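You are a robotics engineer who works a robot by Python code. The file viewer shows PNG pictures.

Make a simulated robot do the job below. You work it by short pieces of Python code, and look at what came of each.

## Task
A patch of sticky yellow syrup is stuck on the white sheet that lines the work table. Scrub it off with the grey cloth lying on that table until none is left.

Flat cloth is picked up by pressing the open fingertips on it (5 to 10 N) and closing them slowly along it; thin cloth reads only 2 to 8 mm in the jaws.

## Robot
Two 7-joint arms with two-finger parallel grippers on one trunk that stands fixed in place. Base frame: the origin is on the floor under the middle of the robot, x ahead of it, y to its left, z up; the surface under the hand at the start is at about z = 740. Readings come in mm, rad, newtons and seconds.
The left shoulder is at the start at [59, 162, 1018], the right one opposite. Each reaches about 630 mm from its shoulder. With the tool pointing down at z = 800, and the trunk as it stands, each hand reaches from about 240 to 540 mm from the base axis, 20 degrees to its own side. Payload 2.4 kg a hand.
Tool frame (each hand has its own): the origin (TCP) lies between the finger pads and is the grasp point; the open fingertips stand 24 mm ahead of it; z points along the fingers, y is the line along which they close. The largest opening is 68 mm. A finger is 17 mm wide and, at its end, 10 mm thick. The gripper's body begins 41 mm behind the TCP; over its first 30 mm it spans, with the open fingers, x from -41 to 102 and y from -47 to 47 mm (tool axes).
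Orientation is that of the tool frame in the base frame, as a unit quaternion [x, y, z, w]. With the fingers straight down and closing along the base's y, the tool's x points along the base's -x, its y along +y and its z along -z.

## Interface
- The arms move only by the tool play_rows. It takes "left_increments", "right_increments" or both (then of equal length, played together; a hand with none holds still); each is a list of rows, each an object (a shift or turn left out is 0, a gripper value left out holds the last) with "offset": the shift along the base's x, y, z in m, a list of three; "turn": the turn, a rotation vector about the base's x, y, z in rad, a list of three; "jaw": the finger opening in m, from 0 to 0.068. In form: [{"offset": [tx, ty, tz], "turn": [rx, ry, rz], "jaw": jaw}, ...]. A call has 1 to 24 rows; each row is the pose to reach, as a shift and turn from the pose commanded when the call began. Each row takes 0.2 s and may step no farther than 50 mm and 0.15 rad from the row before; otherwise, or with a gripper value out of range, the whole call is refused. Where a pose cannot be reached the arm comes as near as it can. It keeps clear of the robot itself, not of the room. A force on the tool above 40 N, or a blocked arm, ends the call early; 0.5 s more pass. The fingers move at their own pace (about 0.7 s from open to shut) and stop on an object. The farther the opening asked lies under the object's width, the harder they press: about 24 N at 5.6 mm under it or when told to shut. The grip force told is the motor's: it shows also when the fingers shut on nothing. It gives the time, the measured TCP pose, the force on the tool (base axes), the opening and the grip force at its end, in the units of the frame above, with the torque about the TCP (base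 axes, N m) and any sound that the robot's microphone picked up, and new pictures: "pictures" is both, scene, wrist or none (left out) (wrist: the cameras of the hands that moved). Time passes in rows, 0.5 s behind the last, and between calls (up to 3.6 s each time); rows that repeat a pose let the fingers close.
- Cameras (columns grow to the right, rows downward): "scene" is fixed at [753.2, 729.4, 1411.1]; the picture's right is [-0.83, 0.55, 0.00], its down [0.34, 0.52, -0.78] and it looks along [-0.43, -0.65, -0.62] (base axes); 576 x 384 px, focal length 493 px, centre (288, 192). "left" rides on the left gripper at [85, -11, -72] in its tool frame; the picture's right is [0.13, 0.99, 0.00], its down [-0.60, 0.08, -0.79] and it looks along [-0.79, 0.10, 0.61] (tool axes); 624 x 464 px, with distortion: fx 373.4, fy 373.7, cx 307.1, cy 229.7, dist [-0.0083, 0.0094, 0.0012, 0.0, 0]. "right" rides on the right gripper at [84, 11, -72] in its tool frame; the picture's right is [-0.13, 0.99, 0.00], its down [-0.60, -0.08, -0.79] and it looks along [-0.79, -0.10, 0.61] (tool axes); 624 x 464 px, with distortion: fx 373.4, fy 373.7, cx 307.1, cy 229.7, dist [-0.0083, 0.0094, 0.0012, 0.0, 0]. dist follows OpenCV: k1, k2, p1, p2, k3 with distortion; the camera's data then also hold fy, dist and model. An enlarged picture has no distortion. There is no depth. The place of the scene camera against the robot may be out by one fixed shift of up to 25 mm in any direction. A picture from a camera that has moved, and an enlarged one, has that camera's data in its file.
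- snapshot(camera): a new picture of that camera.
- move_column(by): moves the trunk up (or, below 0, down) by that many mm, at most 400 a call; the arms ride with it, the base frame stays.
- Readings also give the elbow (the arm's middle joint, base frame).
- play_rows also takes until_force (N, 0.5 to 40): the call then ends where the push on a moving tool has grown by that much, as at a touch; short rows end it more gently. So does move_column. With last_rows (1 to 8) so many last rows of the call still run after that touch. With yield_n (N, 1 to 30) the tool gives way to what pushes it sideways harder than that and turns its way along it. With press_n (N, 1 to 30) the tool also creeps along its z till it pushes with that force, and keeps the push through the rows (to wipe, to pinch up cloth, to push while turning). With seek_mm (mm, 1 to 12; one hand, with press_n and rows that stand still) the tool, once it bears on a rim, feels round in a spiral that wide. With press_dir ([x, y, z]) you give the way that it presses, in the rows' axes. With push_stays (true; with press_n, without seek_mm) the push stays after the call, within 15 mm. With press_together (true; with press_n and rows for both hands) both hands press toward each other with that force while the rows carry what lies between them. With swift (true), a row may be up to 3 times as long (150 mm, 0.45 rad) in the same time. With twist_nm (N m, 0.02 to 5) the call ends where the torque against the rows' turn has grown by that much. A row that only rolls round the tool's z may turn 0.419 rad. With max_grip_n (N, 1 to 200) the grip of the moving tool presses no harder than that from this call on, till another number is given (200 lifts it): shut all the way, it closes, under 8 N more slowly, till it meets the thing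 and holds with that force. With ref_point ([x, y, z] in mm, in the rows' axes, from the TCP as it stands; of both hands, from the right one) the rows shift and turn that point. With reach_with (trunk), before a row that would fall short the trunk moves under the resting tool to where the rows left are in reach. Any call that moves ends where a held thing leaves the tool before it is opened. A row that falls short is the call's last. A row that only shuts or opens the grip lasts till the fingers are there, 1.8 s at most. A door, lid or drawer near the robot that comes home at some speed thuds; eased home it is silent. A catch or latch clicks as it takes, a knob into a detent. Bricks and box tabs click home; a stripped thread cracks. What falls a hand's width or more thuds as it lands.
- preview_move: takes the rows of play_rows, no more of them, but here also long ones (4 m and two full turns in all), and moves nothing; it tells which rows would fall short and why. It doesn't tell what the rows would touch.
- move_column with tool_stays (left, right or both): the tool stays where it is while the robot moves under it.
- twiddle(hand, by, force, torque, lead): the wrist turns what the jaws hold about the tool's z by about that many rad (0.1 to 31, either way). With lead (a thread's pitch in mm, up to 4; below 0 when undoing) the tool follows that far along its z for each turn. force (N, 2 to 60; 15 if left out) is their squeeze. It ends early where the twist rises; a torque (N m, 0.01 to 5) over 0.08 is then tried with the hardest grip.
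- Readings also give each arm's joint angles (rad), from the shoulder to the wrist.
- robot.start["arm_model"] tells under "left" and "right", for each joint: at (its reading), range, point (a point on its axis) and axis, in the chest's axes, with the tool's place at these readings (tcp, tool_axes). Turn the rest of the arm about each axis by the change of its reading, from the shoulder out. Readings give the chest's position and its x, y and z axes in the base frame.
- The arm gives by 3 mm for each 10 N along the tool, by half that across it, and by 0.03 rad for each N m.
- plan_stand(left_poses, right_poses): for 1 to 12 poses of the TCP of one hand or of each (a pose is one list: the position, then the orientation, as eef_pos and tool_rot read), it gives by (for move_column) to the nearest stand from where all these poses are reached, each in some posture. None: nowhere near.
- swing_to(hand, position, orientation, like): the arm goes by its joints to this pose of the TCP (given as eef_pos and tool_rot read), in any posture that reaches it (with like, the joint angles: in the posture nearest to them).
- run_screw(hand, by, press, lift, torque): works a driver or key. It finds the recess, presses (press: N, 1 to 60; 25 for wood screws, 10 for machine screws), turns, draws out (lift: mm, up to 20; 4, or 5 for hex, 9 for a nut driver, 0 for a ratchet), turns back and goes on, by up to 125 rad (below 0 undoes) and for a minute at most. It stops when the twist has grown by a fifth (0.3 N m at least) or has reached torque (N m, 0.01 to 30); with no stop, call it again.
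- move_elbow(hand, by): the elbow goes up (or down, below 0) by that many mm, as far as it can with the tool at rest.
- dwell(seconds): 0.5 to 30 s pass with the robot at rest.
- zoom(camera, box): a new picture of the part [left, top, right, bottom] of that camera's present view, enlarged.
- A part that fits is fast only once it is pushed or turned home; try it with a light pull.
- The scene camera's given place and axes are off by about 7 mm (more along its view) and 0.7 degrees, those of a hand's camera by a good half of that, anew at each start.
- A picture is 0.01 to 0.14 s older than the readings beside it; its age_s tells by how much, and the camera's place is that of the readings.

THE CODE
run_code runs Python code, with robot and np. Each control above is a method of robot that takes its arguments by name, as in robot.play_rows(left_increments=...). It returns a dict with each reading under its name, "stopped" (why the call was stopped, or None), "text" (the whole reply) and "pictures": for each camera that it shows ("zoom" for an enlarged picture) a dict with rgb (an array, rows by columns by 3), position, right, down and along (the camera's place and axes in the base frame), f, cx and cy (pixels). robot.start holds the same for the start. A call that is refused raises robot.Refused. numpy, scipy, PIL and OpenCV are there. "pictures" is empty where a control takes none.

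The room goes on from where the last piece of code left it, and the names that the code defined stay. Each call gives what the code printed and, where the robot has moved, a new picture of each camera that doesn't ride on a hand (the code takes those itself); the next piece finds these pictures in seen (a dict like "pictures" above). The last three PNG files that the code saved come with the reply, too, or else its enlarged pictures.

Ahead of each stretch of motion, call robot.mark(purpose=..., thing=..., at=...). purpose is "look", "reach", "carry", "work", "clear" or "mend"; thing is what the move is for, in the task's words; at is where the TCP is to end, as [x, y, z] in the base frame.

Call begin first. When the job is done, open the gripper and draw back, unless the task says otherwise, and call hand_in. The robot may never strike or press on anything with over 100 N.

Request:
begin()

```text
The code runs in /workdir/runs/start0.
t: 0.0
left_eef_pos: [244.7, 369.2, 979.4]
left_tool_rot: [0.0, 1.0, -0.001, -0.001]
left_wrist_force: [0.9, 0.0, 0.1]
left_moment: [-0.02, 0.02, 0.0]
left_finger_gap: 68.3
left_gripper_force: 0.2
left_joint angles: [0.941, 1.906, -0.431, 1.95, 1.939, -1.819, 0.23]
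left_elbow: [25.4, 389.6, 1084.1]
right_eef_pos: [382.6, 58.9, 971.8]
right_tool_rot: [0.0, 1.0, -0.001, -0.001]
right_wrist_force: [0.2, 0.0, 1.5]
right_moment: [0.0, 0.0, -0.02]
right_finger_gap: 68.2
right_gripper_force: 0.1
right_joint angles: [1.909, -0.003, -1.283, 1.237, -1.492, 1.895, -1.862]
right_elbow: [293.5, -137.0, 1067.8]
trunk travel left (down, up): [-233.0, 616.0]
chest position: [44.4, 3.7, 1020.6]
chest axes: [[0.9866, -0.0006, -0.1634], [0.0002, 1.0, -0.0026], [0.1634, 0.0025, 0.9866]]
at 0 s; pictures: scene
```

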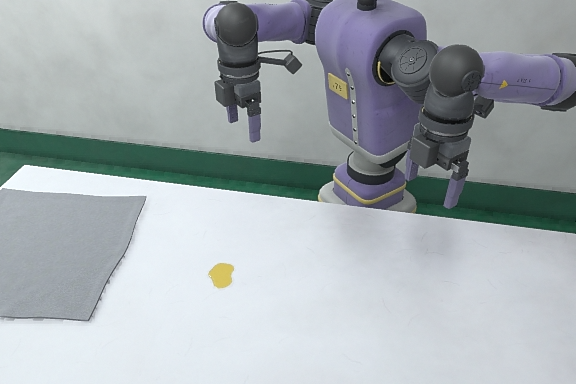

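```python
from PIL import Image
print({k:v for k,v in robot.start.items() if k not in ('pictures','text')})
sc=robot.start['pictures']['scene']
print({k:v for k,v in sc.items() if k!='rgb'})
def ray(p,u,v):
    if 'dist' in p and p.get('dist') is not None:
        import cv2
        K=np.array([[p['f'],0,p['cx']],[0,p.get('fy',p['f']),p['cy']],[0,0,1]])
        x,y=cv2.undistortPoints(np.array([[[u,v]]],float),K,np.array(p['dist'],float))[0,0]
    else:
        x,y=(u-p['cx'])/p['f'],(v-p['cy'])/p['f']
    return np.array(p['along'])+x*np.array(p['right'])+y*np.array(p['down'])
def hit(p,u,v,z=740):
    d=ray(p,u,v);o=np.array(p['position']);return o+d*(z-o[2])/d[2]
for n,uv in dict(patch=(221,275),c1=(146,197),c2=(89,320),c3=(0,188),c4=(0,317),tab=(24,166),tab2=(575,233)).items(): print(n,hit(sc,*uv))
R=robot.snapshot(camera='right')['pictures']['right']
L=robot.snapshot(camera='left')['pictures']['left']
print({k:v for k,v in R.items() if k!='rgb'})
Image.fromarray(R['rgb']).save('r.png');Image.fromarray(L['rgb']).save('l.png')
z=robot.zoom(camera='scene',box=[0,140,288,332])['pictures']['zoom']
Image.fromarray(z['rgb']).save('z.png')
```

```text
{'stopped': None, 't': 0.0, 'left_eef_pos': [244.7, 369.2, 979.4], 'left_tool_rot': [0.0, 1.0, -0.001, -0.001], 'left_wrist_force': [0.9, 0.0, 0.1], 'left_moment': [-0.02, 0.02, 0.0], 'left_finger_gap': 68.3, 'left_gripper_force': 0.2, 'left_joint angles': [0.941, 1.906, -0.431, 1.95, 1.939, -1.819, 0.23], 'left_elbow': [25.4, 389.6, 1084.1], 'right_eef_pos': [382.6, 58.9, 971.8], 'right_tool_rot': [0.0, 1.0, -0.001, -0.001], 'right_wrist_force': [0.2, 0.0, 1.5], 'right_moment': [0.0, 0.0, -0.02], 'right_finger_gap': 68.2, 'right_gripper_force': 0.1, 'right_joint angles': [1.909, -0.003, -1.283, 1.237, -1.492, 1.895, -1.862],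 'right_elbow': [293.5, -137.0, 1067.8], 'trunk travel left (down, up)': [-233.0, 616.0], 'chest position': [44.4, 3.7, 1020.6], 'chest axes': [[0.9866, -0.0006, -0.1634], [0.0002, 1.0, -0.0026], [0.1634, 0.0025, 0.9866]], 'arm_model': {'left': {'at': [0.94126, 1.9059, -0.43075, 1.94988, 1.93854, -1.81898, 0.23056], 'range': [[-1.15192, 2.96706], [-0.40143, 2.56563], [-2.56563, 2.56563], [0.03491, 2.51327], [-2.86234, 2.86234], [-2.00713, 2.00713], [-3.00197, 3.00197]], 'point': [[15.2, 98.4, 0.0], [15.2, 159.6, 0.2], [-4.0, 227.3, 14.2], [-26.4, 388.9, 60.1], [38.2, 397.5, 97.9], [171.8, 364.1, 157.7], [181.0, 364.3, 103.5]], 'axis': [[0.0004, -1.0, -0.0026], [0.5851, -0.0018, 0.811], [0.2671, -0.9438, -0.1949], [0.4515, 0.3012, -0.8399], [-0.8898, 0.2225, -0.3985], [-0.2247, -0.9735, -0.042], [-0.1665, -0.0041, 0.986]], 'slides': [False, False, False, False, False, False, False], 'tcp': [199.5, 364.7, -6.0], 'tool_axes': [[-0.986, 0.0001, -0.1665], [-0.0006, 1.0, 0.004], [0.1665, 0.0041, -0.986]]}, 'right': {'at': [1.90939, -0.00279, -1.28352, 1.23726, -1.49243, 1.8956, -1.86296], 'range': [[-1.15192, 2.96706], [-0.40143, 2.56563], [-2.56563, 2.56563], [0.03491, 2.51327], [-2.86234, 2.86234], [-2.00713, 2.00713], [-3.00197, 3.00197]], 'point': [[15.3, -103.8, -0.5], [15.3, -164.9, -0.6], [82.9, -164.7, 23.5], [238.0, -139.2, 86.9], [277.4, -83.4, 118.6], [309.7, 52.7, 173.2], [318.9, 52.9, 119.0]], 'axis': [[0.0004, -1.0, -0.0026], [0.3366, 0.0026, -0.9417], [0.9417, 0.0023, 0.3366], [-0.3219, -0.2858, 0.9026], [0.2154, 0.9063, 0.3637], [-0.9443, 0.2882, -0.1589], [0.1671, 0.0039, -0.9859]], 'slides': [False, False, False, False, False, False, False], 'tcp': [337.5, 53.3, 9.6], 'tool_axes': [[-0.9859, 0.0002, -0.1671], [-0.0005, 1.0, 0.0039], [0.1671, 0.0039, -0.9859]]}}}
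{'position': array([ 753.2,  729.4, 1411.1]), 'right': array([-0.8326,  0.5539,  0.    ]), 'down': array([ 0.3449,  0.5184, -0.7825]), 'along': array([-0.4334, -0.6515, -0.6226]), 'f': 493.3, 'cx': 288.0, 'cy': 192.0, 'age_s': 0.107}
patch [519.83243643 160.40002705 740.        ]
c1 [ 550.72605292 -128.12825294  740.        ]
c2 [746.67233556 127.55842385 740.        ]
c3 [ 807.53502643 -336.81896861  740.        ]
c4 [867.72633847  39.793059   740.        ]
tab [ 746.27983274 -396.40182849  740.        ]
tab2 [-114.55523686  450.12458578  740.        ]
{'position': array([ 299.4,   69.9, 1042.8]), 'right': array([ 0.1295,  0.9916, -0.003 ]), 'down': array([ 0.603 , -0.0763,  0.7941]), 'along': array([ 0.7872, -0.1047, -0.6078]), 'f': 373.4, 'cx': 307.1, 'cy': 229.7, 'fy': 373.7, 'dist': array([-0.0083,  0.0094,  0.0012,  0.    ,  0.    ]), 'model': 'radial', 'age_s': 0.097}
at 0 s; pictures: r.png, l.png, z.png
```

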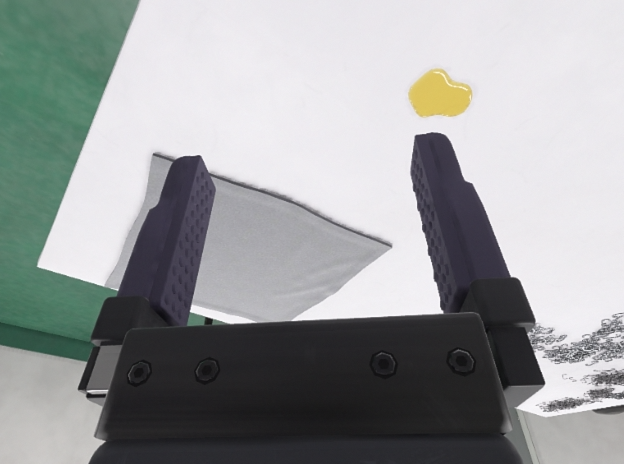

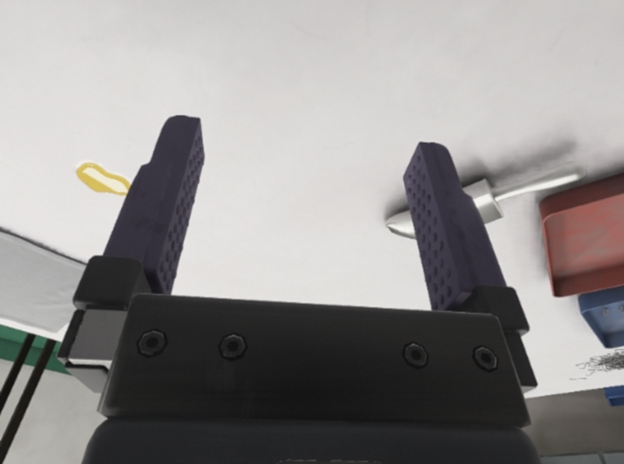

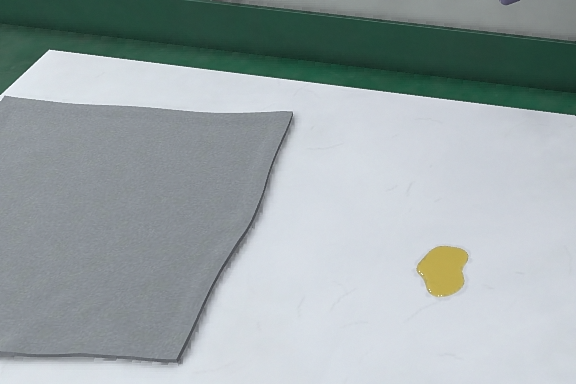

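```python
def tri(obs):
    A=np.zeros((3,3));b=np.zeros(3)
    for p,u,v in obs:
        d=ray(p,u,v);d/=np.linalg.norm(d);M=np.eye(3)-np.outer(d,d);A+=M;b+=M@np.array(p['position'])
    X=np.linalg.solve(A,b)
    return X,[float(np.linalg.norm(np.cross(X-p['position'],ray(p,u,v)/np.linalg.norm(ray(p,u,v))))) for p,u,v in obs]
print(tri([(sc,221,275),(R,440,94)]))
print(tri([(sc,146,197),(R,153,153)]))
print(tri([(sc,89,320),(R,392,244)]))
for n,uv in dict(patch=(440,94),c1=(153,153),c2=(392,244),c3=(107,286),e=(290,320),tabc=(38,266),tab=(139,0)).items(): print(n,hit(R,*uv))
for n,uv in dict(patch=(105,180),tip=(386,224),hand=(580,176),red=(541,203),red2=(553,296)).items(): print(n,hit(L,*uv))
from scipy.spatial.transform import Rotation as Rot
def quat(yaw,tilt=0):
    return (Rot.from_euler('z',yaw,degrees=True)*Rot.from_euler('y',-tilt,degrees=True)*Rot.from_quat([0,1,0,0])).as_quat().tolist()
for P in ([600,-120,760],[640,-80,760],[680,-60,760],[720,-90,760],[760,-100,760]):
    for yaw in (0,45,-45):
        try:
            r=robot.plan_stand(right_poses=[P+quat(yaw),[520,160,765]+quat(yaw)])
            print(P,yaw,r['text'])
        except Exception as e: print(e)
```

```text
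(array([514.70815311, 161.53665485, 735.36347233]), [5.733674530653067, 5.733674530652975])
(array([ 547.88539284, -134.40427154,  731.93224887]), [2.671839642418175, 2.6718396424180675])
(array([745.12517159, 130.21070552, 738.82092   ]), [3.168760051564002, 3.1687600515640577])
patch [506.3044584  163.24248878 740.        ]
c1 [ 539.07389013 -126.30687213  740.        ]
c2 [739.1931606  131.65943682 740.        ]
c3 [ 802.38336974 -333.42161088  740.        ]
e [974.32056338 -52.81609878 740.        ]
tabc [ 729.94260314 -404.02789158  740.        ]
tab [397.83321234 -69.65050664 740.        ]
patch [496.83527219 164.41731597 740.        ]
tip [534.64794682 513.35368269 740.        ]
hand [419.40500794 708.55872255 740.        ]
red [468.43718857 693.02857052 740.        ]
red2 [694.55915554 867.06653114 740.        ]
[600, -120, 760] 0 by: None
[600, -120, 760] 45 by: None
[600, -120, 760] -45 by: None
[640, -80, 760] 0 by: None
[640, -80, 760] 45 by: None
[640, -80, 760] -45 by: None
[680, -60, 760] 0 by: None
[680, -60, 760] 45 by: None
[680, -60, 760] -45 by: None
[720, -90, 760] 0 by: None
[720, -90, 760] 45 by: None
[720, -90, 760] -45 by: None
[760, -100, 760] 0 by: None
[760, -100, 760] 45 by: None
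[760, -100, 760] -45 by: None
at 0 s; pictures: scene
```

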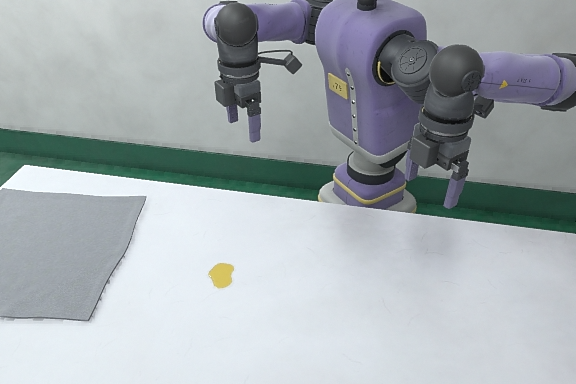

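```python
for P in ([560,-125,760],[580,-125,760],[600,-120,760],[640,-110,760],[700,-100,760],[510,162,765],[540,180,765]):
    for tilt in (0,10,20,30,45):
        out=[]
        for yaw in (-90,-45,0,45,90,180):
            r=robot.plan_stand(right_poses=[P+(Rot.from_rotvec(-np.radians(tilt)*np.array([-np.sin(a:=np.arctan2(P[1]+162,P[0]-59)),np.cos(a),0]))*Rot.from_quat(quat(yaw))).as_quat().tolist()])
            out.append(r['by'])
        print('R',P,tilt,out)
for P in ([560,-125,760],[510,162,765],[540,180,765]):
    for tilt in (0,15,30):
        out=[]
        for yaw in (-90,-45,0,45,90,180):
            r=robot.plan_stand(left_poses=[P+(Rot.from_rotvec(-np.radians(tilt)*np.array([-np.sin(a:=np.arctan2(P[1]-162,P[0]-59)),np.cos(a),0]))*Rot.from_quat(quat(yaw))).as_quat().tolist()])
            out.append(r['by'])
        print('L',P,tilt,out)
```

```text
R [560, -125, 760] 0 [None, None, None, None, None, None]
R [560, -125, 760] 10 [None, None, None, None, None, None]
R [560, -125, 760] 20 [-200.0, -200.0, -200.0, -200.0, -200.0, -200.0]
R [560, -125, 760] 30 [-200.0, -200.0, -200.0, -200.0, -200.0, -200.0]
R [560, -125, 760] 45 [-100.0, -100.0, -100.0, -100.0, -100.0, -100.0]
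R [580, -125, 760] 0 [None, None, None, None, None, None]
R [580, -125, 760] 10 [None, None, None, None, None, None]
R [580, -125, 760] 20 [-200.0, -200.0, -200.0, -200.0, -200.0, -200.0]
R [580, -125, 760] 30 [-200.0, -200.0, -200.0, -200.0, -200.0, -200.0]
R [580, -125, 760] 45 [-200.0, -200.0, -200.0, -200.0, -200.0, -200.0]
R [600, -120, 760] 0 [None, None, None, None, None, None]
R [600, -120, 760] 10 [None, None, None, None, None, None]
R [600, -120, 760] 20 [None, None, None, None, None, None]
R [600, -120, 760] 30 [-200.0, -200.0, -200.0, -200.0, -200.0, -200.0]
R [600, -120, 760] 45 [-200.0, -200.0, -200.0, -200.0, -200.0, -200.0]
R [640, -110, 760] 0 [None, None, None, None, None, None]
R [640, -110, 760] 10 [None, None, None, None, None, None]
R [640, -110, 760] 20 [None, None, None, None, None, None]
R [640, -110, 760] 30 [None, None, None, None, None, None]
R [640, -110, 760] 45 [-200.0, -200.0, -200.0, -200.0, -200.0, -200.0]
R [700, -100, 760] 0 [None, None, None, None, None, None]
R [700, -100, 760] 10 [None, None, None, None, None, None]
R [700, -100, 760] 20 [None, None, None, None, None, None]
R [700, -100, 760] 30 [None, None, None, None, None, None]
R [700, -100, 760] 45 [None, None, None, None, None, None]
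R [510, 162, 765] 0 [None, None, None, None, None, None]
R [510, 162, 765] 10 [None, None, None, None, None, None]
R [510, 162, 765] 20 [None, None, None, None, None, None]
R [510, 162, 765] 30 [None, None, None, None, None, None]
R [510, 162, 765] 45 [-200.0, -200.0, -200.0, -200.0, -200.0, -200.0]
R [540, 180, 765] 0 [None, None, None, None, None, None]
R [540, 180, 765] 10 [None, None, None, None, None, None]
R [540, 180, 765] 20 [None, None, None, None, None, None]
R [540, 180, 765] 30 [None, None, None, None, None, None]
R [540, 180, 765] 45 [None, None, None, None, None, None]
L [560, -125, 760] 0 [None, None, None, None, None, None]
L [560, -125, 760] 15 [None, None, None, None, None, None]
L [560, -125, 760] 30 [None, None, None, None, None, None]
L [510, 162, 765] 0 [-200.0, -200.0, -200.0, -100.0, -200.0, -200.0]
L [510, 162, 765] 15 [-200.0, -200.0, -200.0, -100.0, -200.0, -200.0]
L [510, 162, 765] 30 [-100.0, -100.0, -100.0, -100.0, -100.0, -100.0]
L [540, 180, 765] 0 [None, None, None, None, None, None]
L [540, 180, 765] 15 [-200.0, -200.0, -200.0, -200.0, -200.0, -200.0]
L [540, 180, 765] 30 [-200.0, -200.0, -200.0, -200.0, -200.0, -200.0]
at 0 s; pictures: scene
```

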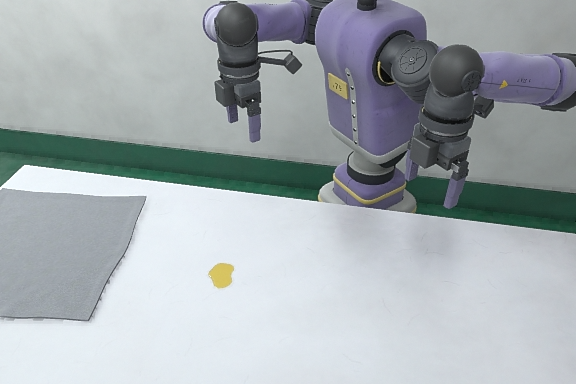

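```python
AM=robot.start['arm_model']
def fk(side,q,chest=None):
    m=AM[side];Rm=np.eye(3);t=np.zeros(3);pts=[]
    for i in range(7):
        p=np.array(m['point'][i]);a=np.array(m['axis'][i]);a=a/np.linalg.norm(a)
        pts.append(Rm@p+t)
        Ri=Rot.from_rotvec(a*(q[i]-m['at'][i])).as_matrix()
        t=Rm@(p-Ri@p)+t;Rm=Rm@Ri
    tcp=Rm@np.array(m['tcp'])+t;T=Rm@np.array(m['tool_axes']).T
    cp,ca=chest if chest is not None else (np.array(robot.start['chest position']),np.array(robot.start['chest axes']).T)
    return ca@tcp+cp,ca@T,[ca@p+cp for p in pts]
qR=np.array(robot.start['right_joint angles']);qL=np.array(robot.start['left_joint angles'])
print(fk('right',qR))
for e in (0.035,0.2,0.4,0.6,0.8):
    q=qR.copy();q[3]=e;_,_,p=fk('right',q);print(e,np.linalg.norm(p[5]-p[1]))
# boundary of plan_stand
for z in (760,850):
  for tilt in (45,):
    print(z,tilt,[(x,robot.plan_stand(right_poses=[[x,-162,z]+(Rot.from_euler('y',-tilt,degrees=True)*Rot.from_quat(quat(180))).as_quat().tolist()])['by']) for x in range(500,720,15)])
def ori(az,tilt): # fingers lean toward azimuth az, camera on top
    return Rot.from_euler('z',az,degrees=True)*Rot.from_euler('y',-tilt,degrees=True)*Rot.from_quat(quat(180))
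p0=np.array(robot.start['right_eef_pos']);r0=Rot.from_quat(robot.start['right_tool_rot'])
for P,az in (([600,-120,757],5),([495,155,757],37),([590,-120,990],5)):
    r=robot.preview_move(right_increments=[dict(offset=((np.array(P)-p0)/1000).tolist(),turn=(ori(az,45)*r0.inv()).as_rotvec().tolist())])
    print(r['text'])
Image.fromarray(robot.zoom(camera='scene',box=[190,0,520,220])['pictures']['zoom']['rgb']).save('a.png')
zr=robot.zoom(camera='right',box=[380,50,500,140])['pictures']['zoom'];Image.fromarray(zr['rgb']).save('b.png')
zs=robot.zoom(camera='scene',box=[173,243,269,307])['pictures']['zoom'];Image.fromarray(zs['rgb']).save('c.png')
```

```text
(array([378.8789135 ,  57.03546661, 974.76594234]), array([[-0.99999479,  0.00111163,  0.00308307],
       [ 0.0011442 ,  1.00000711,  0.00254573],
       [-0.00308041,  0.00254242, -1.00000325]]), [array([  59.39252, -100.11043, 1017.87656]), array([  59.36398421, -161.21068001, 1017.93676565]), array([ 130.00103698, -160.97591805, 1030.6399097 ]), array([ 293.39422908, -135.37919531, 1067.72889626]), array([ 337.4656888 ,  -79.53401977, 1092.42954415]), array([ 378.29683954,   56.66026356, 1140.71789281]), array([ 378.47979967,   56.78580951, 1085.74034452])])
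0.035 460.82703595006114
0.2 462.91792321271237
0.4 461.2371897700419
0.6 454.9549365598802
0.8 444.13429069174515
760 45 [(500, 0.0), (515, 0.0), (530, -100.0), (545, -100.0), (560, -100.0), (575, -200.0), (590, -200.0), (605, -200.0), (620, -200.0), (635, -200.0), (650, -200.0), (665, None), (680, None), (695, None), (710, None)]
850 45 [(500, 0.0), (515, 0.0), (530, 0.0), (545, 0.0), (560, -100.0), (575, -100.0), (590, -100.0), (605, -100.0), (620, -100.0), (635, None), (650, None), (665, None), (680, None), (695, None), (710, None)]
every row is in reach
every row is in reach
every row is in reach
at 0 s; pictures: scene, a.png, b.png, c.png
```

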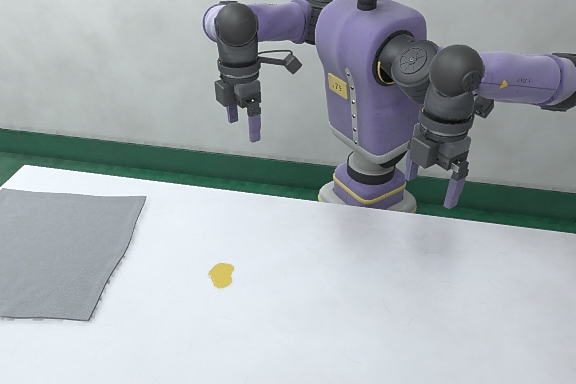

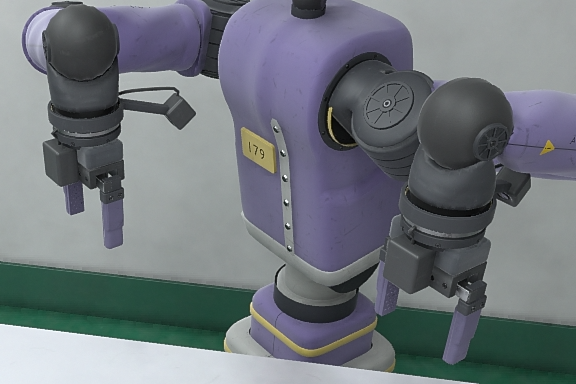

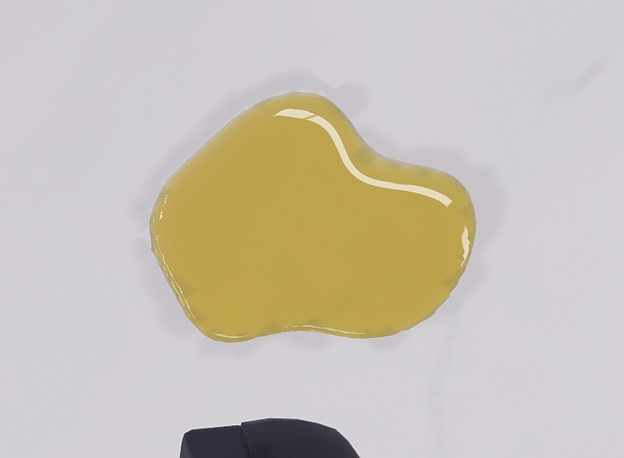

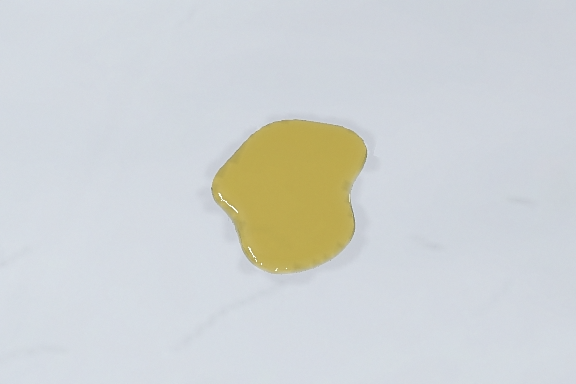

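```python
import cv2
from scipy.optimize import least_squares
def ymask(rgb,th=35):
    a=rgb.astype(int);return ((a[...,0]+a[...,1])/2-a[...,2]>th).astype(np.uint8)
def outline(p,z,th=35):
    cs,_=cv2.findContours(ymask(p['rgb'],th),cv2.RETR_EXTERNAL,cv2.CHAIN_APPROX_NONE)
    return [np.array([hit(p,u,v,z)[:2] for u,v in c[:,0]]) for c in sorted(cs,key=len,reverse=True) if len(c)>5]
for z in (735,740):
  for p in (zr,zs):
    o=outline(p,z)[0];print(z,o.mean(0),o.min(0),o.max(0))
d=ray(sc,338,87);o=sc['position'];print('plate',o+d*(0-o[1])/d[1])
for uv in ((349,70),(356,143)):
    for y in (60,80,100):
        d=ray(sc,*uv);print(uv,y,o+d*(y-o[1])/d[1])
for uv in ((24,166),(200,187),(320,202),(420,214),(575,233)):
    h=hit(sc,*uv,738);print(h,(h[0]+h[1])/2**.5)
def ik(side,P,Rr,q0,chest=None,w=0.02):
    rg=np.array(AM[side]['range'])
    def f(q):
        t,T,_=fk(side,q,chest);return np.r_[(t-P)/100,Rot.from_matrix(T@Rr.as_matrix().T).as_rotvec(),w*(q-q0)]
    s=least_squares(f,np.clip(q0,rg[:,0]+1e-3,rg[:,1]-1e-3),bounds=(rg[:,0],rg[:,1]));return s.x,np.linalg.norm(s.fun[:6])
for sg in (1,-1):
    q=qR.copy()
    for s in np.linspace(0,1,9)[1:]:
        Rr=Rot.from_euler('z',10*s,degrees=True)*Rot.from_euler('y',-42*s,degrees=True)*Rot.from_quat(quat(180*s*sg))
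        q,e=ik('right',p0+s*(np.array([570,-122,985])-p0),Rr,q,w=.005)
        print(sg,s,q.round(2),round(e,4),fk('right',q)[2][3].round())
```

```text
735 [512.10351553 165.09033793] [483.73185455 135.80726271] [535.9767178  194.52957697]
735 [516.42101182 157.03015512] [489.20261482 127.82991199] [539.98727501 186.22601839]
740 [508.64829273 163.54403615] [480.73750994 134.73664441] [532.13369119 192.50505493]
740 [518.17207667 161.26303373] [491.15496939 132.27873678] [541.56405896 190.2429832 ]
plate [142.14188899   0.         939.74144662]
(349, 70) 60 [ 168.09318384   60.         1007.24965988]
(349, 70) 80 [ 185.57471405   80.         1019.31569932]
(349, 70) 100 [ 203.05624427  100.         1031.38173876]
(356, 143) 60 [131.02556097  60.         829.04572924]
(356, 143) 80 [149.61457917  80.         846.43605701]
(356, 143) 100 [168.20359736 100.         863.82638479]
[ 746.25920938 -399.7569226   738.        ] 245.01411667889485
[437.41936148 -97.9899358  738.        ] 240.01284863178844
[246.71821401  91.5145803  738.        ] 239.16670247551673
[ 97.18352691 237.84081118 738.        ] 236.89798132108817
[-117.14130522  449.29229428  738.        ] 234.8662167398294
1 0.125 [ 1.91  0.07 -1.31  1.25 -1.57  1.85 -2.36] 0.0 [ 295. -152. 1068.]
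1 0.25 [ 1.92  0.15 -1.33  1.28 -1.63  1.8  -2.84] 0.0 [ 294. -171. 1069.]
1 0.375 [ 2.14  0.29 -1.68  1.51 -1.57  1.46 -3.  ] 0.2242 [ 278. -205. 1109.]
1 0.5 [ 2.72  0.08 -2.57  1.82 -1.59  0.5  -3.  ] 0.4491 [ 210. -166. 1206.]
1 0.625 [ 2.64  0.22 -2.57  1.87 -2.14  0.51 -3.  ] 0.5337 [ 222. -200. 1191.]
1 0.75 [ 2.48  0.46 -2.57  1.71 -2.86  0.15 -3.  ] 0.6295 [ 235. -256. 1153.]
1 0.875 [ 2.42  0.44 -2.57  1.52 -2.86  0.   -3.  ] 0.8057 [ 244. -251. 1143.]
1 1.0 [ 1.9   0.16 -2.57  0.03 -2.86 -1.33 -3.  ] 1.0084 [ 298. -185. 1037.]
-1 0.125 [ 1.91  0.07 -1.31  1.25 -1.57  1.85 -1.58] 0.0 [ 295. -152. 1068.]
-1 0.25 [ 1.91  0.14 -1.32  1.28 -1.64  1.8  -1.27] 0.0 [ 295. -170. 1067.]
-1 0.375 [ 1.9   0.22 -1.31  1.31 -1.73  1.75 -0.97] 0.0 [ 294. -188. 1064.]
-1 0.5 [ 1.88  0.29 -1.3   1.32 -1.81  1.69 -0.67] 0.0 [ 292. -205. 1059.]
-1 0.625 [ 1.84  0.35 -1.27  1.31 -1.9   1.62 -0.37] 0.0 [ 290. -220. 1052.]
-1 0.75 [ 1.8   0.4  -1.23  1.29 -1.98  1.53 -0.09] 0.0 [ 288. -232. 1044.]
-1 0.875 [ 1.76  0.44 -1.17  1.25 -2.05  1.43  0.19] 0.0 [ 286. -242. 1034.]
-1 1.0 [ 1.71  0.46 -1.11  1.18 -2.11  1.32  0.46] 0.0 [ 284. -247. 1025.]
at 0 s; pictures: none, as the robot has not moved
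```

```python
TILT=40
P1=np.array([590,-122,978.]);O1=ori(15,TILT)
q1,e=ik('right',P1,O1,np.array([1.71,.46,-1.11,1.18,-2.11,1.32,.46]),w=.005);print(q1,e)
robot.mark(purpose='reach',thing='grey cloth',at=[606,-119,764])
r=robot.swing_to(hand='right',position=P1.tolist(),orientation=O1.as_quat().tolist(),like=q1.tolist())
print(r['text'])
R1=robot.snapshot(camera='right')['pictures']['right'];Image.fromarray(R1['rgb']).save('r.png')
```

```text
[ 1.73419534  0.36248163 -1.08606891  0.9060117  -2.03183096  1.26708541
  0.21623088] 2.8744457415441073e-05
t: 2.3
left_eef_pos: [244.7, 369.6, 979.5]
left_tool_rot: [0.0, 1.0, -0.002, -0.001]
left_wrist_force: [-0.3, 0.7, 0.2]
left_moment: [-0.02, -0.03, 0.01]
left_finger_gap: 68.3
left_gripper_force: 0.1
left_joint angles: [0.944, 1.908, -0.438, 1.944, 1.939, -1.817, 0.223]
left_elbow: [26.1, 393.8, 1082.2]
right_eef_pos: [593.1, -121.6, 977.5]
right_tool_rot: [0.932, 0.123, 0.338, -0.042]
right_wrist_force: [-0.3, -0.4, 0.0]
right_moment: [-0.02, 0.0, -0.02]
right_finger_gap: 68.2
right_gripper_force: 0.1
right_joint angles: [1.74, 0.379, -1.105, 0.941, -2.025, 1.271, 0.241]
right_elbow: [288.9, -230.8, 1031.5]
trunk travel left (down, up): [-233.0, 616.0]
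chest position: [45.8, 0.9, 1020.5]
chest axes: [[0.9865, -0.0003, -0.1637], [0.0, 1.0, -0.0016], [0.1637, 0.0016, 0.9865]]
at 2 s; pictures: scene, r.png
```

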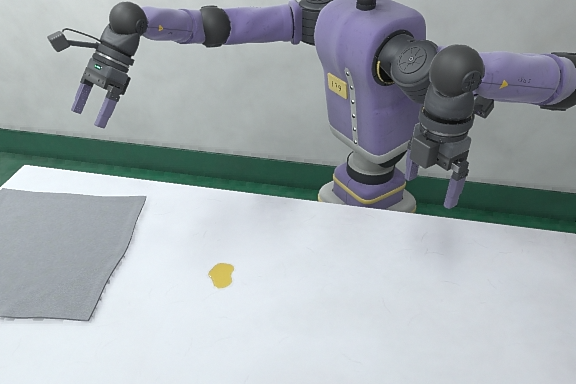

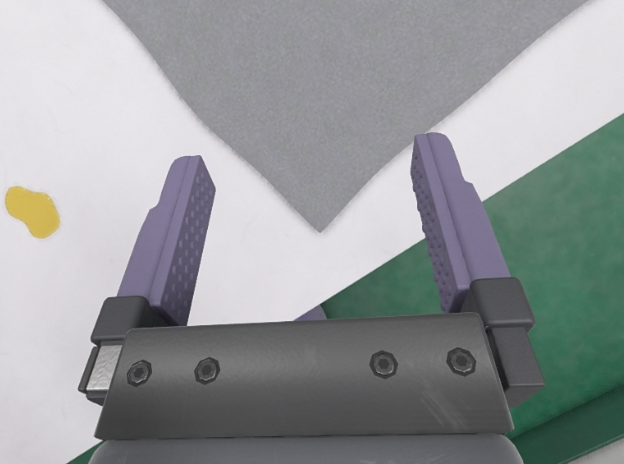

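```python
print(tri([(R,153,153),(R1,320,232)]), tri([(R,440,94),(R1,33,211)]))
for uv in ((320,232),(103,0),(180,97),(590,0),(33,211)): print(hit(R1,*uv,740))
r=robot.move_column(by=-165)
print(r['text'])
R2=robot.snapshot(camera='right')['pictures']['right'];Image.fromarray(R2['rgb']).save('r.png')
```

```text
(array([ 533.64571815, -123.54193551,  746.13207952]), [1.3182566331078782, 1.3182566331078647]) (array([503.13537026, 161.09585992, 743.2957552 ]), [1.2290593302034325, 1.2290593302034434])
[ 531.45664674 -124.61584794  740.        ]
[702.77988625  96.6471551  740.        ]
[632.83456485  21.50325471 740.        ]
[ 756.54755956 -304.21077076  740.        ]
[501.7844109  162.38526086 740.        ]
t: 5.0
left_eef_pos: [244.7, 370.2, 814.6]
left_tool_rot: [0.0, 1.0, -0.002, -0.003]
left_wrist_force: [0.7, 0.2, -0.5]
left_moment: [-0.01, -0.01, -0.04]
left_finger_gap: 68.3
left_gripper_force: 0.0
left_joint angles: [1.152, 2.159, -0.593, 2.047, 2.065, -1.674, 0.108]
left_elbow: [21.3, 369.0, 947.7]
right_eef_pos: [590.7, -120.6, 814.4]
right_tool_rot: [0.932, 0.122, 0.337, -0.046]
right_wrist_force: [0.5, -0.3, -0.2]
right_moment: [-0.01, -0.02, -0.01]
right_finger_gap: 68.2
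right_gripper_force: 0.0
right_joint angles: [1.843, 0.531, -1.084, 1.292, -2.035, 1.365, 0.417]
right_elbow: [312.9, -262.4, 853.5]
trunk travel left (down, up): [-68.0, 781.0]
chest position: [81.0, 1.0, 855.1]
chest axes: [[0.95, -0.0004, -0.3121], [0.0, 1.0, -0.0013], [0.3121, 0.0012, 0.95]]
at 5 s; pictures: scene, r.png
```

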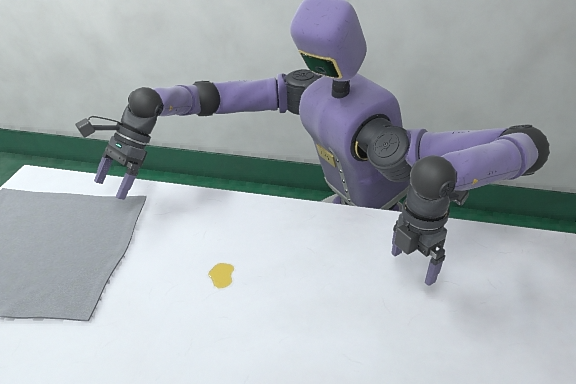

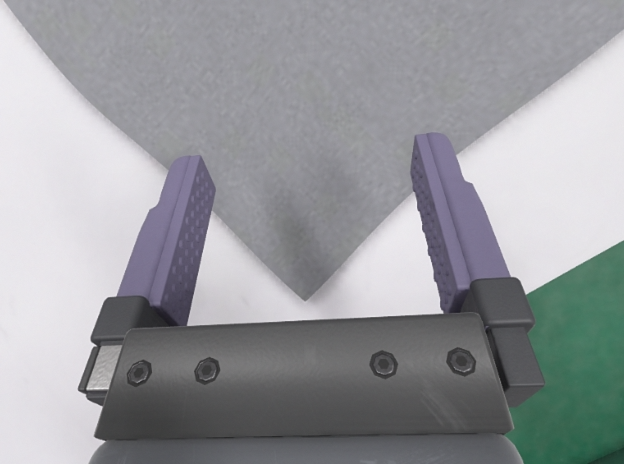

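```python
print(tri([(R,153,153),(R1,320,232),(R2,305,301)]))
for uv in ((305,301),(5,0),(85,100),(623,32),(460,148)): print(hit(R2,*uv,744))
last=r
def chest(r): return (np.array(r['chest position']),np.array(r['chest axes']).T)
def cur(): return np.array(last['right_eef_pos']),Rot.from_quat(last['right_tool_rot'])
def rows_to(poses,base=None,jaw=None):
    p,o=base if base is not None else cur();out=[]
    for P,O in poses:
        d=dict(offset=((np.array(P)-p)/1000).tolist(),turn=(O*o.inv()).as_rotvec().tolist())
        if jaw is not None:d['jaw']=jaw
        out.append(d)
    return out
qn=np.array(r['right_joint angles'])
for tilt in (30,35,40):
  for az in (35,50,60):
    poses=[([610,-117,764],ori(15,tilt)),([560,20,785],ori((15+az)/2,tilt))]
    for dx,dy in ((0,0),(35,0),(25,25),(0,38),(-35,20),(-35,-20)):
        poses.append(([503-6+dx,162-7+dy,762],ori(az,tilt)))
    print(tilt,az,robot.preview_move(right_increments=rows_to(poses))['text'])
    for P,O in (poses[0],poses[4],poses[5]):
        q,e=ik('right',np.array(P),O,qn,chest(r),w=.005);print('   ',q.round(2),round(e,4),fk('right',q,chest(r))[2][3].round())
```

```text
(array([ 533.19238934, -123.62800721,  746.73137839]), [1.7118580814117343, 1.0303620941385263, 0.8593382233595442])
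[ 531.16405375 -124.02099159  744.        ]
[650.1827899   34.68508606 744.        ]
[612.14936442  -4.11648787 744.        ]
[ 673.63509285 -233.65409228  744.        ]
[ 618.0918694  -181.30252245  744.        ]
30 35 right hand would fall short: row 5, 6 (row 5: joint 2 at its end (1 is at the shoulder); short by 17.0 mm and 0.0 rad; another posture of the arm reaches the last pose; with reach_with the robot looks for a place from which the rows are in reach)
    [ 1.84  0.32 -1.13  0.87 -2.01  1.36  0.22] 0.0 [ 330. -217.  851.]
    [ 2.02 -0.4  -1.57  0.58 -1.67  1.11  0.41] 0.0726 [303. -46. 880.]
    [ 2.04 -0.4  -1.57  0.7  -1.7   1.15  0.54] 0.0469 [303. -46. 883.]
30 50 right hand would fall short: row 5 (row 5: joint 2 at its end (1 is at the shoulder); short by 16.0 mm and 0.0 rad; another posture of the arm reaches the last pose; with reach_with the robot looks for a place from which the rows are in reach)
    [ 1.84  0.32 -1.13  0.87 -2.01  1.36  0.22] 0.0 [ 330. -217.  851.]
    [ 2.02 -0.4  -1.57  0.49 -1.49  1.08  0.03] 0.0631 [303. -46. 879.]
    [ 2.03 -0.4  -1.56  0.61 -1.53  1.12  0.16] 0.0236 [303. -46. 882.]
30 60 right hand would fall short: row 4, 5 (row 4: joint 2 at its end (1 is at the shoulder); short by 5.0 mm and 0.0 rad; another posture of the arm reaches the last pose; with reach_with the robot looks for a place from which the rows are in reach)
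    [ 1.84  0.32 -1.13  0.87 -2.01  1.36  0.22] 0.0 [ 330. -217.  851.]
    [ 2.01 -0.4  -1.56  0.43 -1.38  1.08 -0.22] 0.0794 [304. -46. 877.]
    [ 2.03 -0.4  -1.56  0.55 -1.41  1.11 -0.1 ] 0.0312 [303. -46. 881.]
35 35 every row is in reach
    [ 1.8   0.4  -1.13  1.03 -2.04  1.29  0.3 ] 0.0 [ 325. -235.  841.]
    [ 2.   -0.4  -1.53  0.6  -1.75  1.09  0.44] 0.0037 [304. -46. 876.]
    [ 1.87 -0.4  -1.24  0.78 -2.13  1.27  0.55] 0.0001 [306. -48. 855.]
35 50 every row is in reach
    [ 1.8   0.4  -1.13  1.03 -2.04  1.29  0.3 ] 0.0 [ 325. -235.  841.]
    [ 1.89 -0.4  -1.17  0.53 -1.93  1.17  0.03] 0.0002 [306. -48. 862.]
    [ 1.85 -0.35 -1.19  0.77 -2.01  1.22  0.21] 0.0001 [312. -58. 852.]
35 60 every row is in reach
    [ 1.8   0.4  -1.13  1.03 -2.04  1.29  0.3 ] 0.0 [ 325. -235.  841.]
    [ 2.   -0.4  -1.52  0.42 -1.39  1.06 -0.26] 0.0121 [304. -46. 875.]
    [ 1.84 -0.36 -1.13  0.69 -1.92  1.21 -0.06] 0.0001 [311. -57. 852.]
40 35 every row is in reach
    [ 1.76  0.46 -1.13  1.15 -2.09  1.22  0.37] 0.0 [ 320. -249.  832.]
    [ 1.84 -0.33 -1.24  0.81 -2.18  1.17  0.52] 0.0 [314. -63. 849.]
    [ 1.83 -0.32 -1.27  0.95 -2.22  1.23  0.65] 0.0 [314. -64. 845.]
40 50 every row is in reach
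    [ 1.76  0.46 -1.13  1.15 -2.09  1.22  0.37] 0.0 [ 320. -249.  832.]
    [ 1.82 -0.29 -1.17  0.78 -2.02  1.12  0.15] 0.0001 [318. -72. 845.]
    [ 1.8  -0.27 -1.21  0.94 -2.06  1.16  0.3 ] 0.0 [319. -76. 841.]
40 60 every row is in reach
    [ 1.76  0.46 -1.13  1.15 -2.09  1.22  0.37] 0.0 [ 320. -249.  832.]
    [ 1.81 -0.31 -1.1   0.67 -1.91  1.12 -0.15] 0.0001 [316. -68. 847.]
    [ 1.79 -0.27 -1.16  0.87 -1.95  1.14  0.03] 0.0001 [319. -77. 839.]
at 5 s; pictures: scene
```

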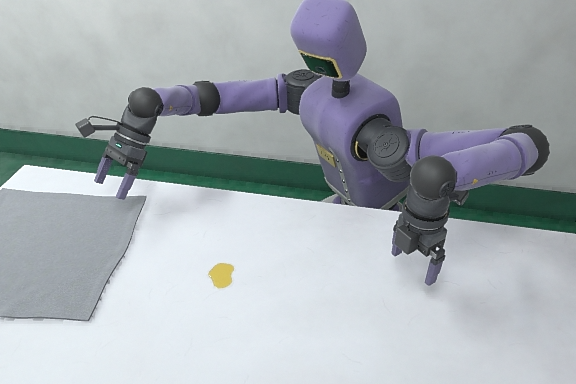

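```python
p,o=cur()
poses=[([597,-117,803],O1),([603,-114,792],O1),([607,-112,781],O1)]+[([607,-112,z],O1) for z in np.arange(777,755,-2.5)]
robot.mark(purpose='reach',thing='grey cloth',at=[607,-112,766])
last=robot.play_rows(right_increments=rows_to(poses),until_force=4,pictures='wrist')
print(last['text']);Image.fromarray(last['pictures']['right']['rgb']).save('r.png')
Image.fromarray(robot.zoom(camera='scene',box=[40,130,220,250])['pictures']['zoom']['rgb']).save('a.png')
```

```text
t: 8.2
left_eef_pos: [243.5, 369.5, 813.7]
left_tool_rot: [0.0, 1.0, -0.002, -0.003]
left_wrist_force: [1.5, 0.3, -1.1]
left_moment: [0.0, 0.02, 0.03]
left_finger_gap: 68.3
left_gripper_force: 0.1
left_joint angles: [1.15, 2.155, -0.592, 2.047, 2.063, -1.672, 0.11]
left_elbow: [17.7, 369.8, 949.9]
right_eef_pos: [608.1, -112.8, 767.2]
right_tool_rot: [0.931, 0.123, 0.34, -0.043]
right_wrist_force: [0.0, 0.1, 2.0]
right_moment: [-0.01, -0.01, 0.02]
right_finger_gap: 68.2
right_gripper_force: 0.0
right_joint angles: [1.756, 0.482, -1.122, 1.216, -2.1, 1.239, 0.408]
right_elbow: [318.8, -249.5, 834.2]
right joints allow a turn about the tool's z of: [2.967, -3.491]
trunk travel left (down, up): [-69.0, 780.0]
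chest position: [80.9, 1.1, 855.0]
chest axes: [[0.9501, -0.0005, -0.3121], [0.0, 1.0, -0.0014], [0.3121, 0.0013, 0.9501]]
stopped in row 9 (right hand): the force on the tool changed by as much as was asked; the commanded pose now lies on the row's line, as far along as the tool got
at 8 s; pictures: scene, r.png, a.png
```

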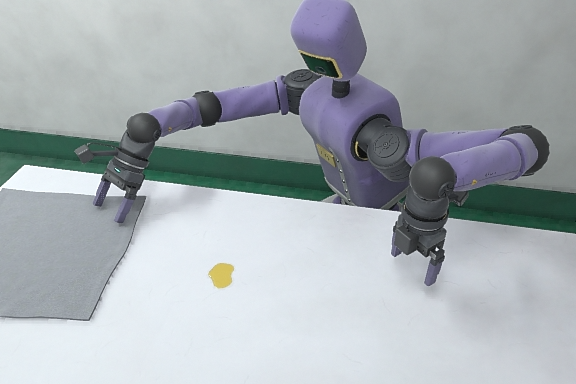

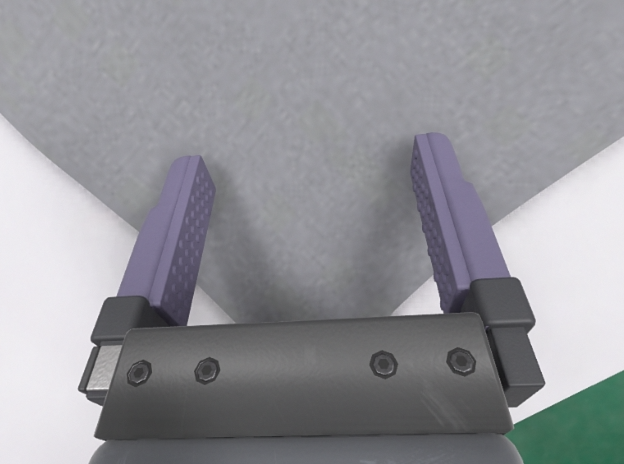

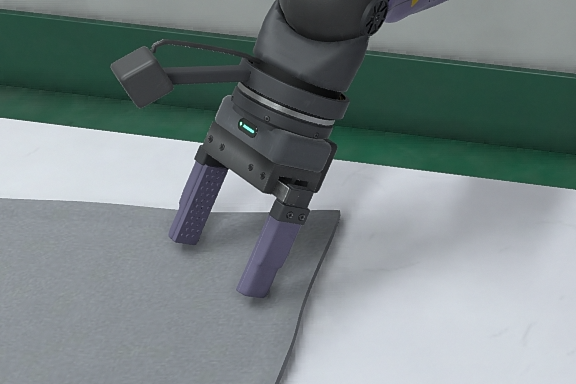

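```python
robot.mark(purpose='reach',thing='grey cloth',at=[608,-113,766])
rows=[dict(jaw=0.068)]*3+[dict(jaw=float(j)) for j in np.linspace(0.063,0,13)]+[dict(jaw=0.0)]*2
last=robot.play_rows(right_increments=rows,press_n=8,press_dir=[0,0,-1],pictures='wrist')
def show(r):
    print({k:v for k,v in r.items() if k not in('text','pictures') and not k.startswith('left') and k!='chest axes'})
show(last);Image.fromarray(last['pictures']['right']['rgb']).save('r.png')
Image.fromarray(robot.zoom(camera='scene',box=[40,130,220,250])['pictures']['zoom']['rgb']).save('a.png')
```

```text
{'stopped': None, 't': 20.0, 'right_eef_pos': [606.9, -111.6, 765.6], 'right_tool_rot': [0.931, 0.122, 0.34, -0.042], 'right_wrist_force': [0.2, -1.5, 7.3], 'right_mean force': [0.45, -0.23, 7.73], 'right_moment': [-0.02, -0.1, 0.03], 'right_finger_gap': 4.9, 'right_gripper_force': 16.3, 'right_joint angles': [1.752, 0.482, -1.124, 1.22, -2.107, 1.241, 0.415], 'right_elbow': [317.1, -251.4, 833.2], "right joints allow a turn about the tool's z of": [2.967, -3.491], 'trunk travel left (down, up)': [-69.0, 780.0], 'chest position': [80.0, 1.3, 855.7]}
at 20 s; pictures: scene, r.png, a.png
```

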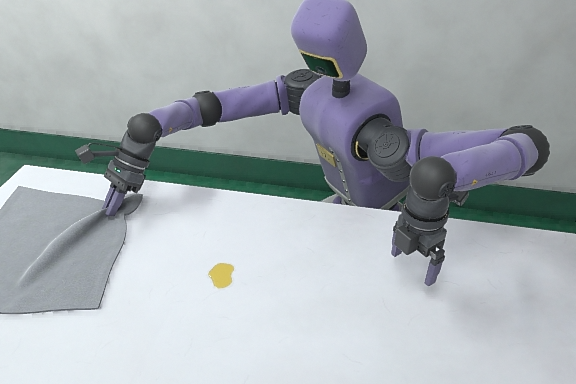

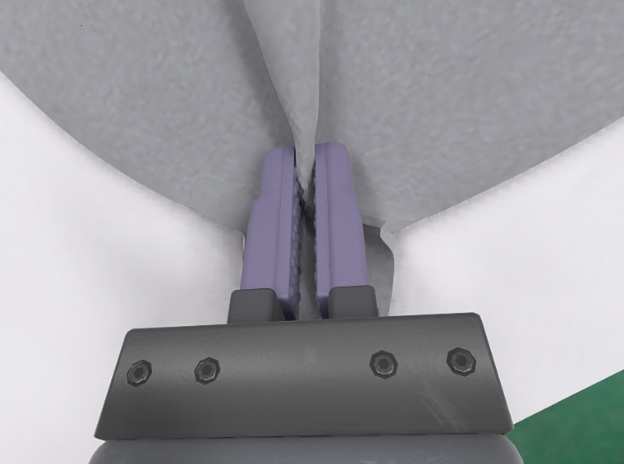

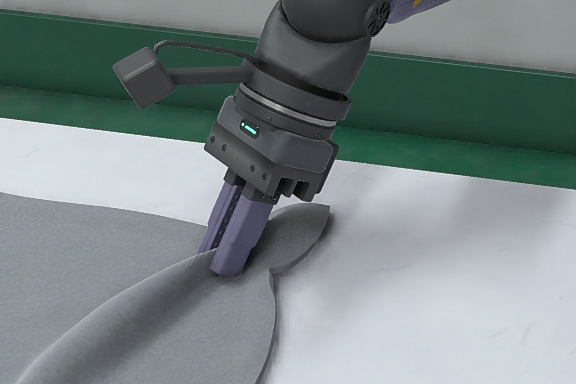

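```python
AZ=32;U=np.array([np.cos(np.radians(AZ)),np.sin(np.radians(AZ))]);V=np.array([-U[1],U[0]])
C=np.array([504.,163.]);O2=ori(AZ,TILT)
ol=outline(zr,740)[0]+np.array([-2.5,-0.3])
print('u',((ol-C)@U).min(),((ol-C)@U).max(),'v',((ol-C)@V).min(),((ol-C)@V).max())
def T(u,v,z): return np.r_[C+(u-8.9)*U+v*V,z]
p,o=cur();E=T(-10,-45,770)
poses=[];N=16
for i in range(1,N+1):
    t=i/N;s=t*t*(3-2*t)
    P=p+(E-p)*s;P[2]+=14*min(1,np.sin(np.pi*t)*2.2)
    poses.append((P,ori(15+(AZ-15)*s,TILT)))
rows=rows_to(poses)
print(robot.preview_move(right_increments=rows+rows_to([(T(u,v,764),O2) for u,v in((42,-28),(42,0),(42,30),(-40,30))]))['text'])
robot.mark(purpose='carry',thing='grey cloth',at=E.tolist())
last=robot.play_rows(right_increments=rows,pictures='wrist')
show(last);Image.fromarray(last['pictures']['right']['rgb']).save('r.png')
Image.fromarray(robot.zoom(camera='scene',box=[130,200,310,320])['pictures']['zoom']['rgb']).save('a.png')
```

```text
u -27.59495491772538 32.03121391255311 v -25.86184253871401 23.680625049390816
right hand would fall short: row 19 (row 19: joint 2 at its end (1 is at the shoulder); short by 7.0 mm and 0.0 rad; another posture of the arm reaches the last pose; with reach_with the robot looks for a place from which the rows are in reach)
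{'stopped': None, 't': 24.2, 'right_eef_pos': [510.4, 112.2, 768.5], 'right_tool_rot': [0.904, 0.259, 0.328, -0.094], 'right_wrist_force': [0.6, 0.2, 0.7], 'right_moment': [0.03, 0.0, -0.06], 'right_finger_gap': 5.2, 'right_gripper_force': 16.0, 'right_joint angles': [1.785, 0.024, -1.23, 1.37, -2.206, 1.347, 0.724], 'right_elbow': [332.3, -141.2, 835.9], "right joints allow a turn about the tool's z of": [2.618, -3.84], 'trunk travel left (down, up)': [-69.0, 780.0], 'chest position': [81.0, 1.8, 856.1]}
at 24 s; pictures: scene, r.png, a.png
```

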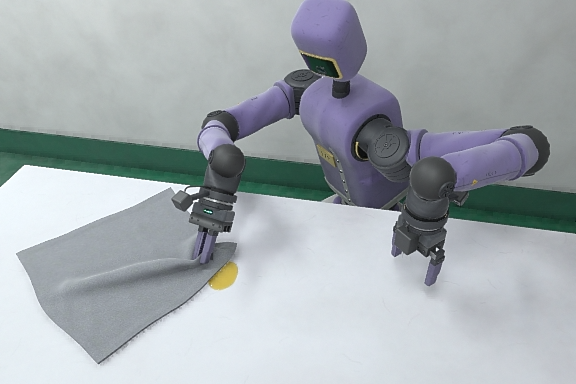

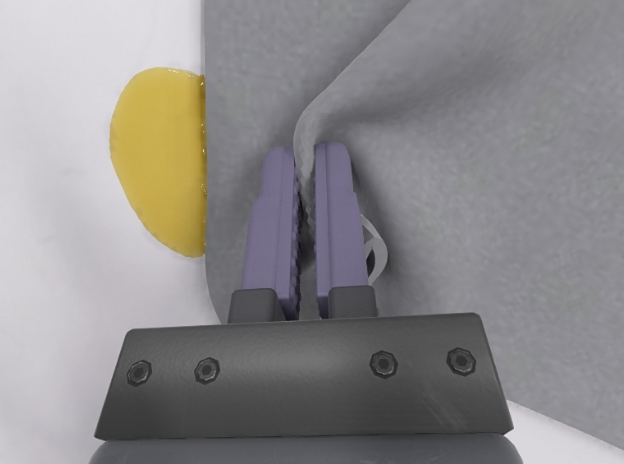

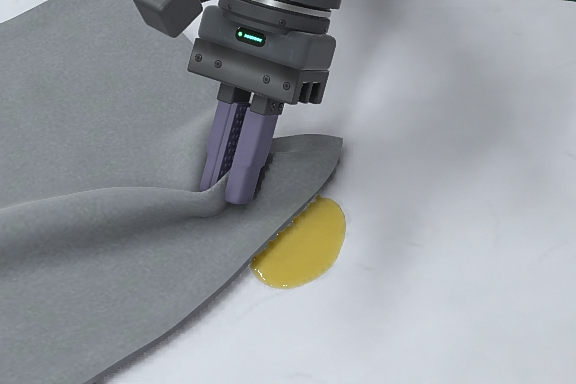

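```python
W=last['pictures']['right']
def uv(o): return np.c_[(o-C)@U,(o-C)@V]
o1=uv(outline(W,741)[0]);print(o1.min(0),o1.max(0))
z2=robot.zoom(camera='scene',box=[173,243,269,307])['pictures']['zoom']
off=C+np.array([2,0.3])-outline(zs,740)[0].mean(0);print(off)
o2=uv(outline(z2,740)[0]+off);print(o2.min(0),o2.max(0))
o0=uv(outline(zs,740)[0]+off);print(o0.min(0),o0.max(0))
Image.fromarray(np.hstack([zs['rgb'],z2['rgb']])).save('a.png')
Image.fromarray(robot.zoom(camera='right',box=[60,40,380,280])['pictures']['zoom']['rgb']).save('b.png')
Image.fromarray(robot.snapshot(camera='left')['pictures']['left']['rgb']).save('l.png')
```

```text
[-38.19239307 -11.1182812 ] [32.13139304 29.31772517]
[-12.17207667   2.03696627]
[-33.70443785 -15.5576712 ] [36.56982938 27.27613424]
[-27.1459774  -26.02468834] [31.71442053 23.67310316]
at 24 s; pictures: a.png, b.png, l.png
```

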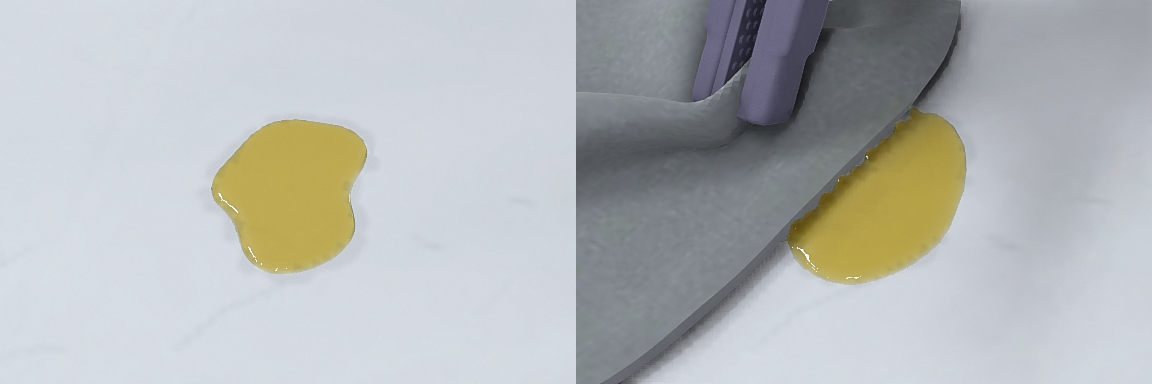

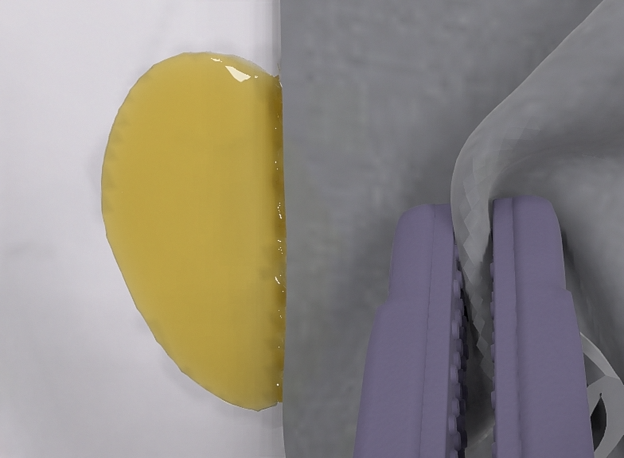

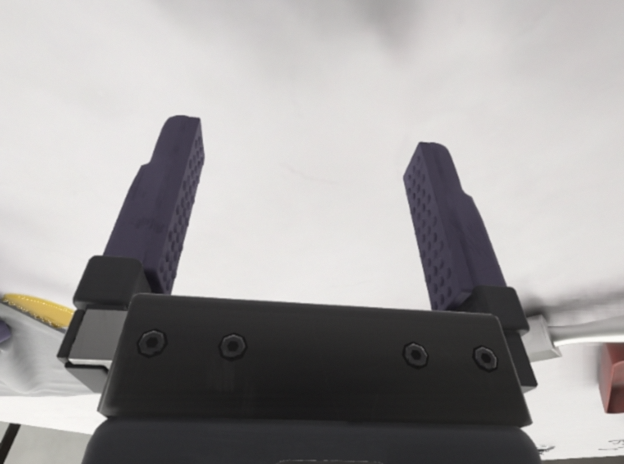

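```python
AZ2=45;O3=ori(AZ2,TILT);D3=8.9*np.array([np.cos(np.radians(AZ2)),np.sin(np.radians(AZ2))])
def T(u,v,z): return np.r_[C+u*U+v*V-D3,z]
for u,v in ((42,30),(45,10),(30,45),(0,55),(-40,50),(55,0),(50,30)):
    print(u,v,robot.preview_move(right_increments=rows_to([(T(0,0,764),O3),(T(u,v,764),O3)]))['text'][:110])
path=[(-10,-45,776,32),(-10,-44,790,33),(-9,-37,802,35),(-7,-22,808,38),(-5,-5,808,41),(-3,10,803,43.5),(-2,17,792,45),(-2,18,780,45),(-2,18,772,45),(-2,18,768,45)]
robot.mark(purpose='carry',thing='grey cloth',at=T(-2,18,768).tolist())
last=robot.play_rows(right_increments=rows_to([(T(u,v,z),ori(a,TILT)) for u,v,z,a in path]),pictures='wrist')
def pics():
    Image.fromarray(last['pictures']['right']['rgb']).save('r.png')
    Image.fromarray(robot.zoom(camera='scene',box=[135,215,315,335])['pictures']['zoom']['rgb']).save('a.png')
show(last);pics()
```

```text
42 30 every row is in reach
45 10 every row is in reach
30 45 every row is in reach
0 55 every row is in reach
-40 50 every row is in reach
55 0 every row is in reach
50 30 right hand would fall short: row 2 (row 2: joint 2 at its end (1 is at the shoulder); short by 6.0 mm and 0.0 
{'stopped': None, 't': 26.8, 'right_eef_pos': [486.5, 172.5, 767.8], 'right_tool_rot': [0.867, 0.359, 0.32, -0.133], 'right_wrist_force': [0.5, 0.0, 5.4], 'right_moment': [0.05, -0.04, -0.01], 'right_finger_gap': 5.2, 'right_gripper_force': 15.7, 'right_joint angles': [1.792, -0.133, -1.234, 1.232, -2.138, 1.246, 0.538], 'right_elbow': [328.3, -105.7, 836.2], "right joints allow a turn about the tool's z of": [2.793, -3.665], 'trunk travel left (down, up)': [-69.0, 780.0], 'chest position': [80.5, 2.0, 856.2]}
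at 27 s; pictures: scene, r.png, a.png
```

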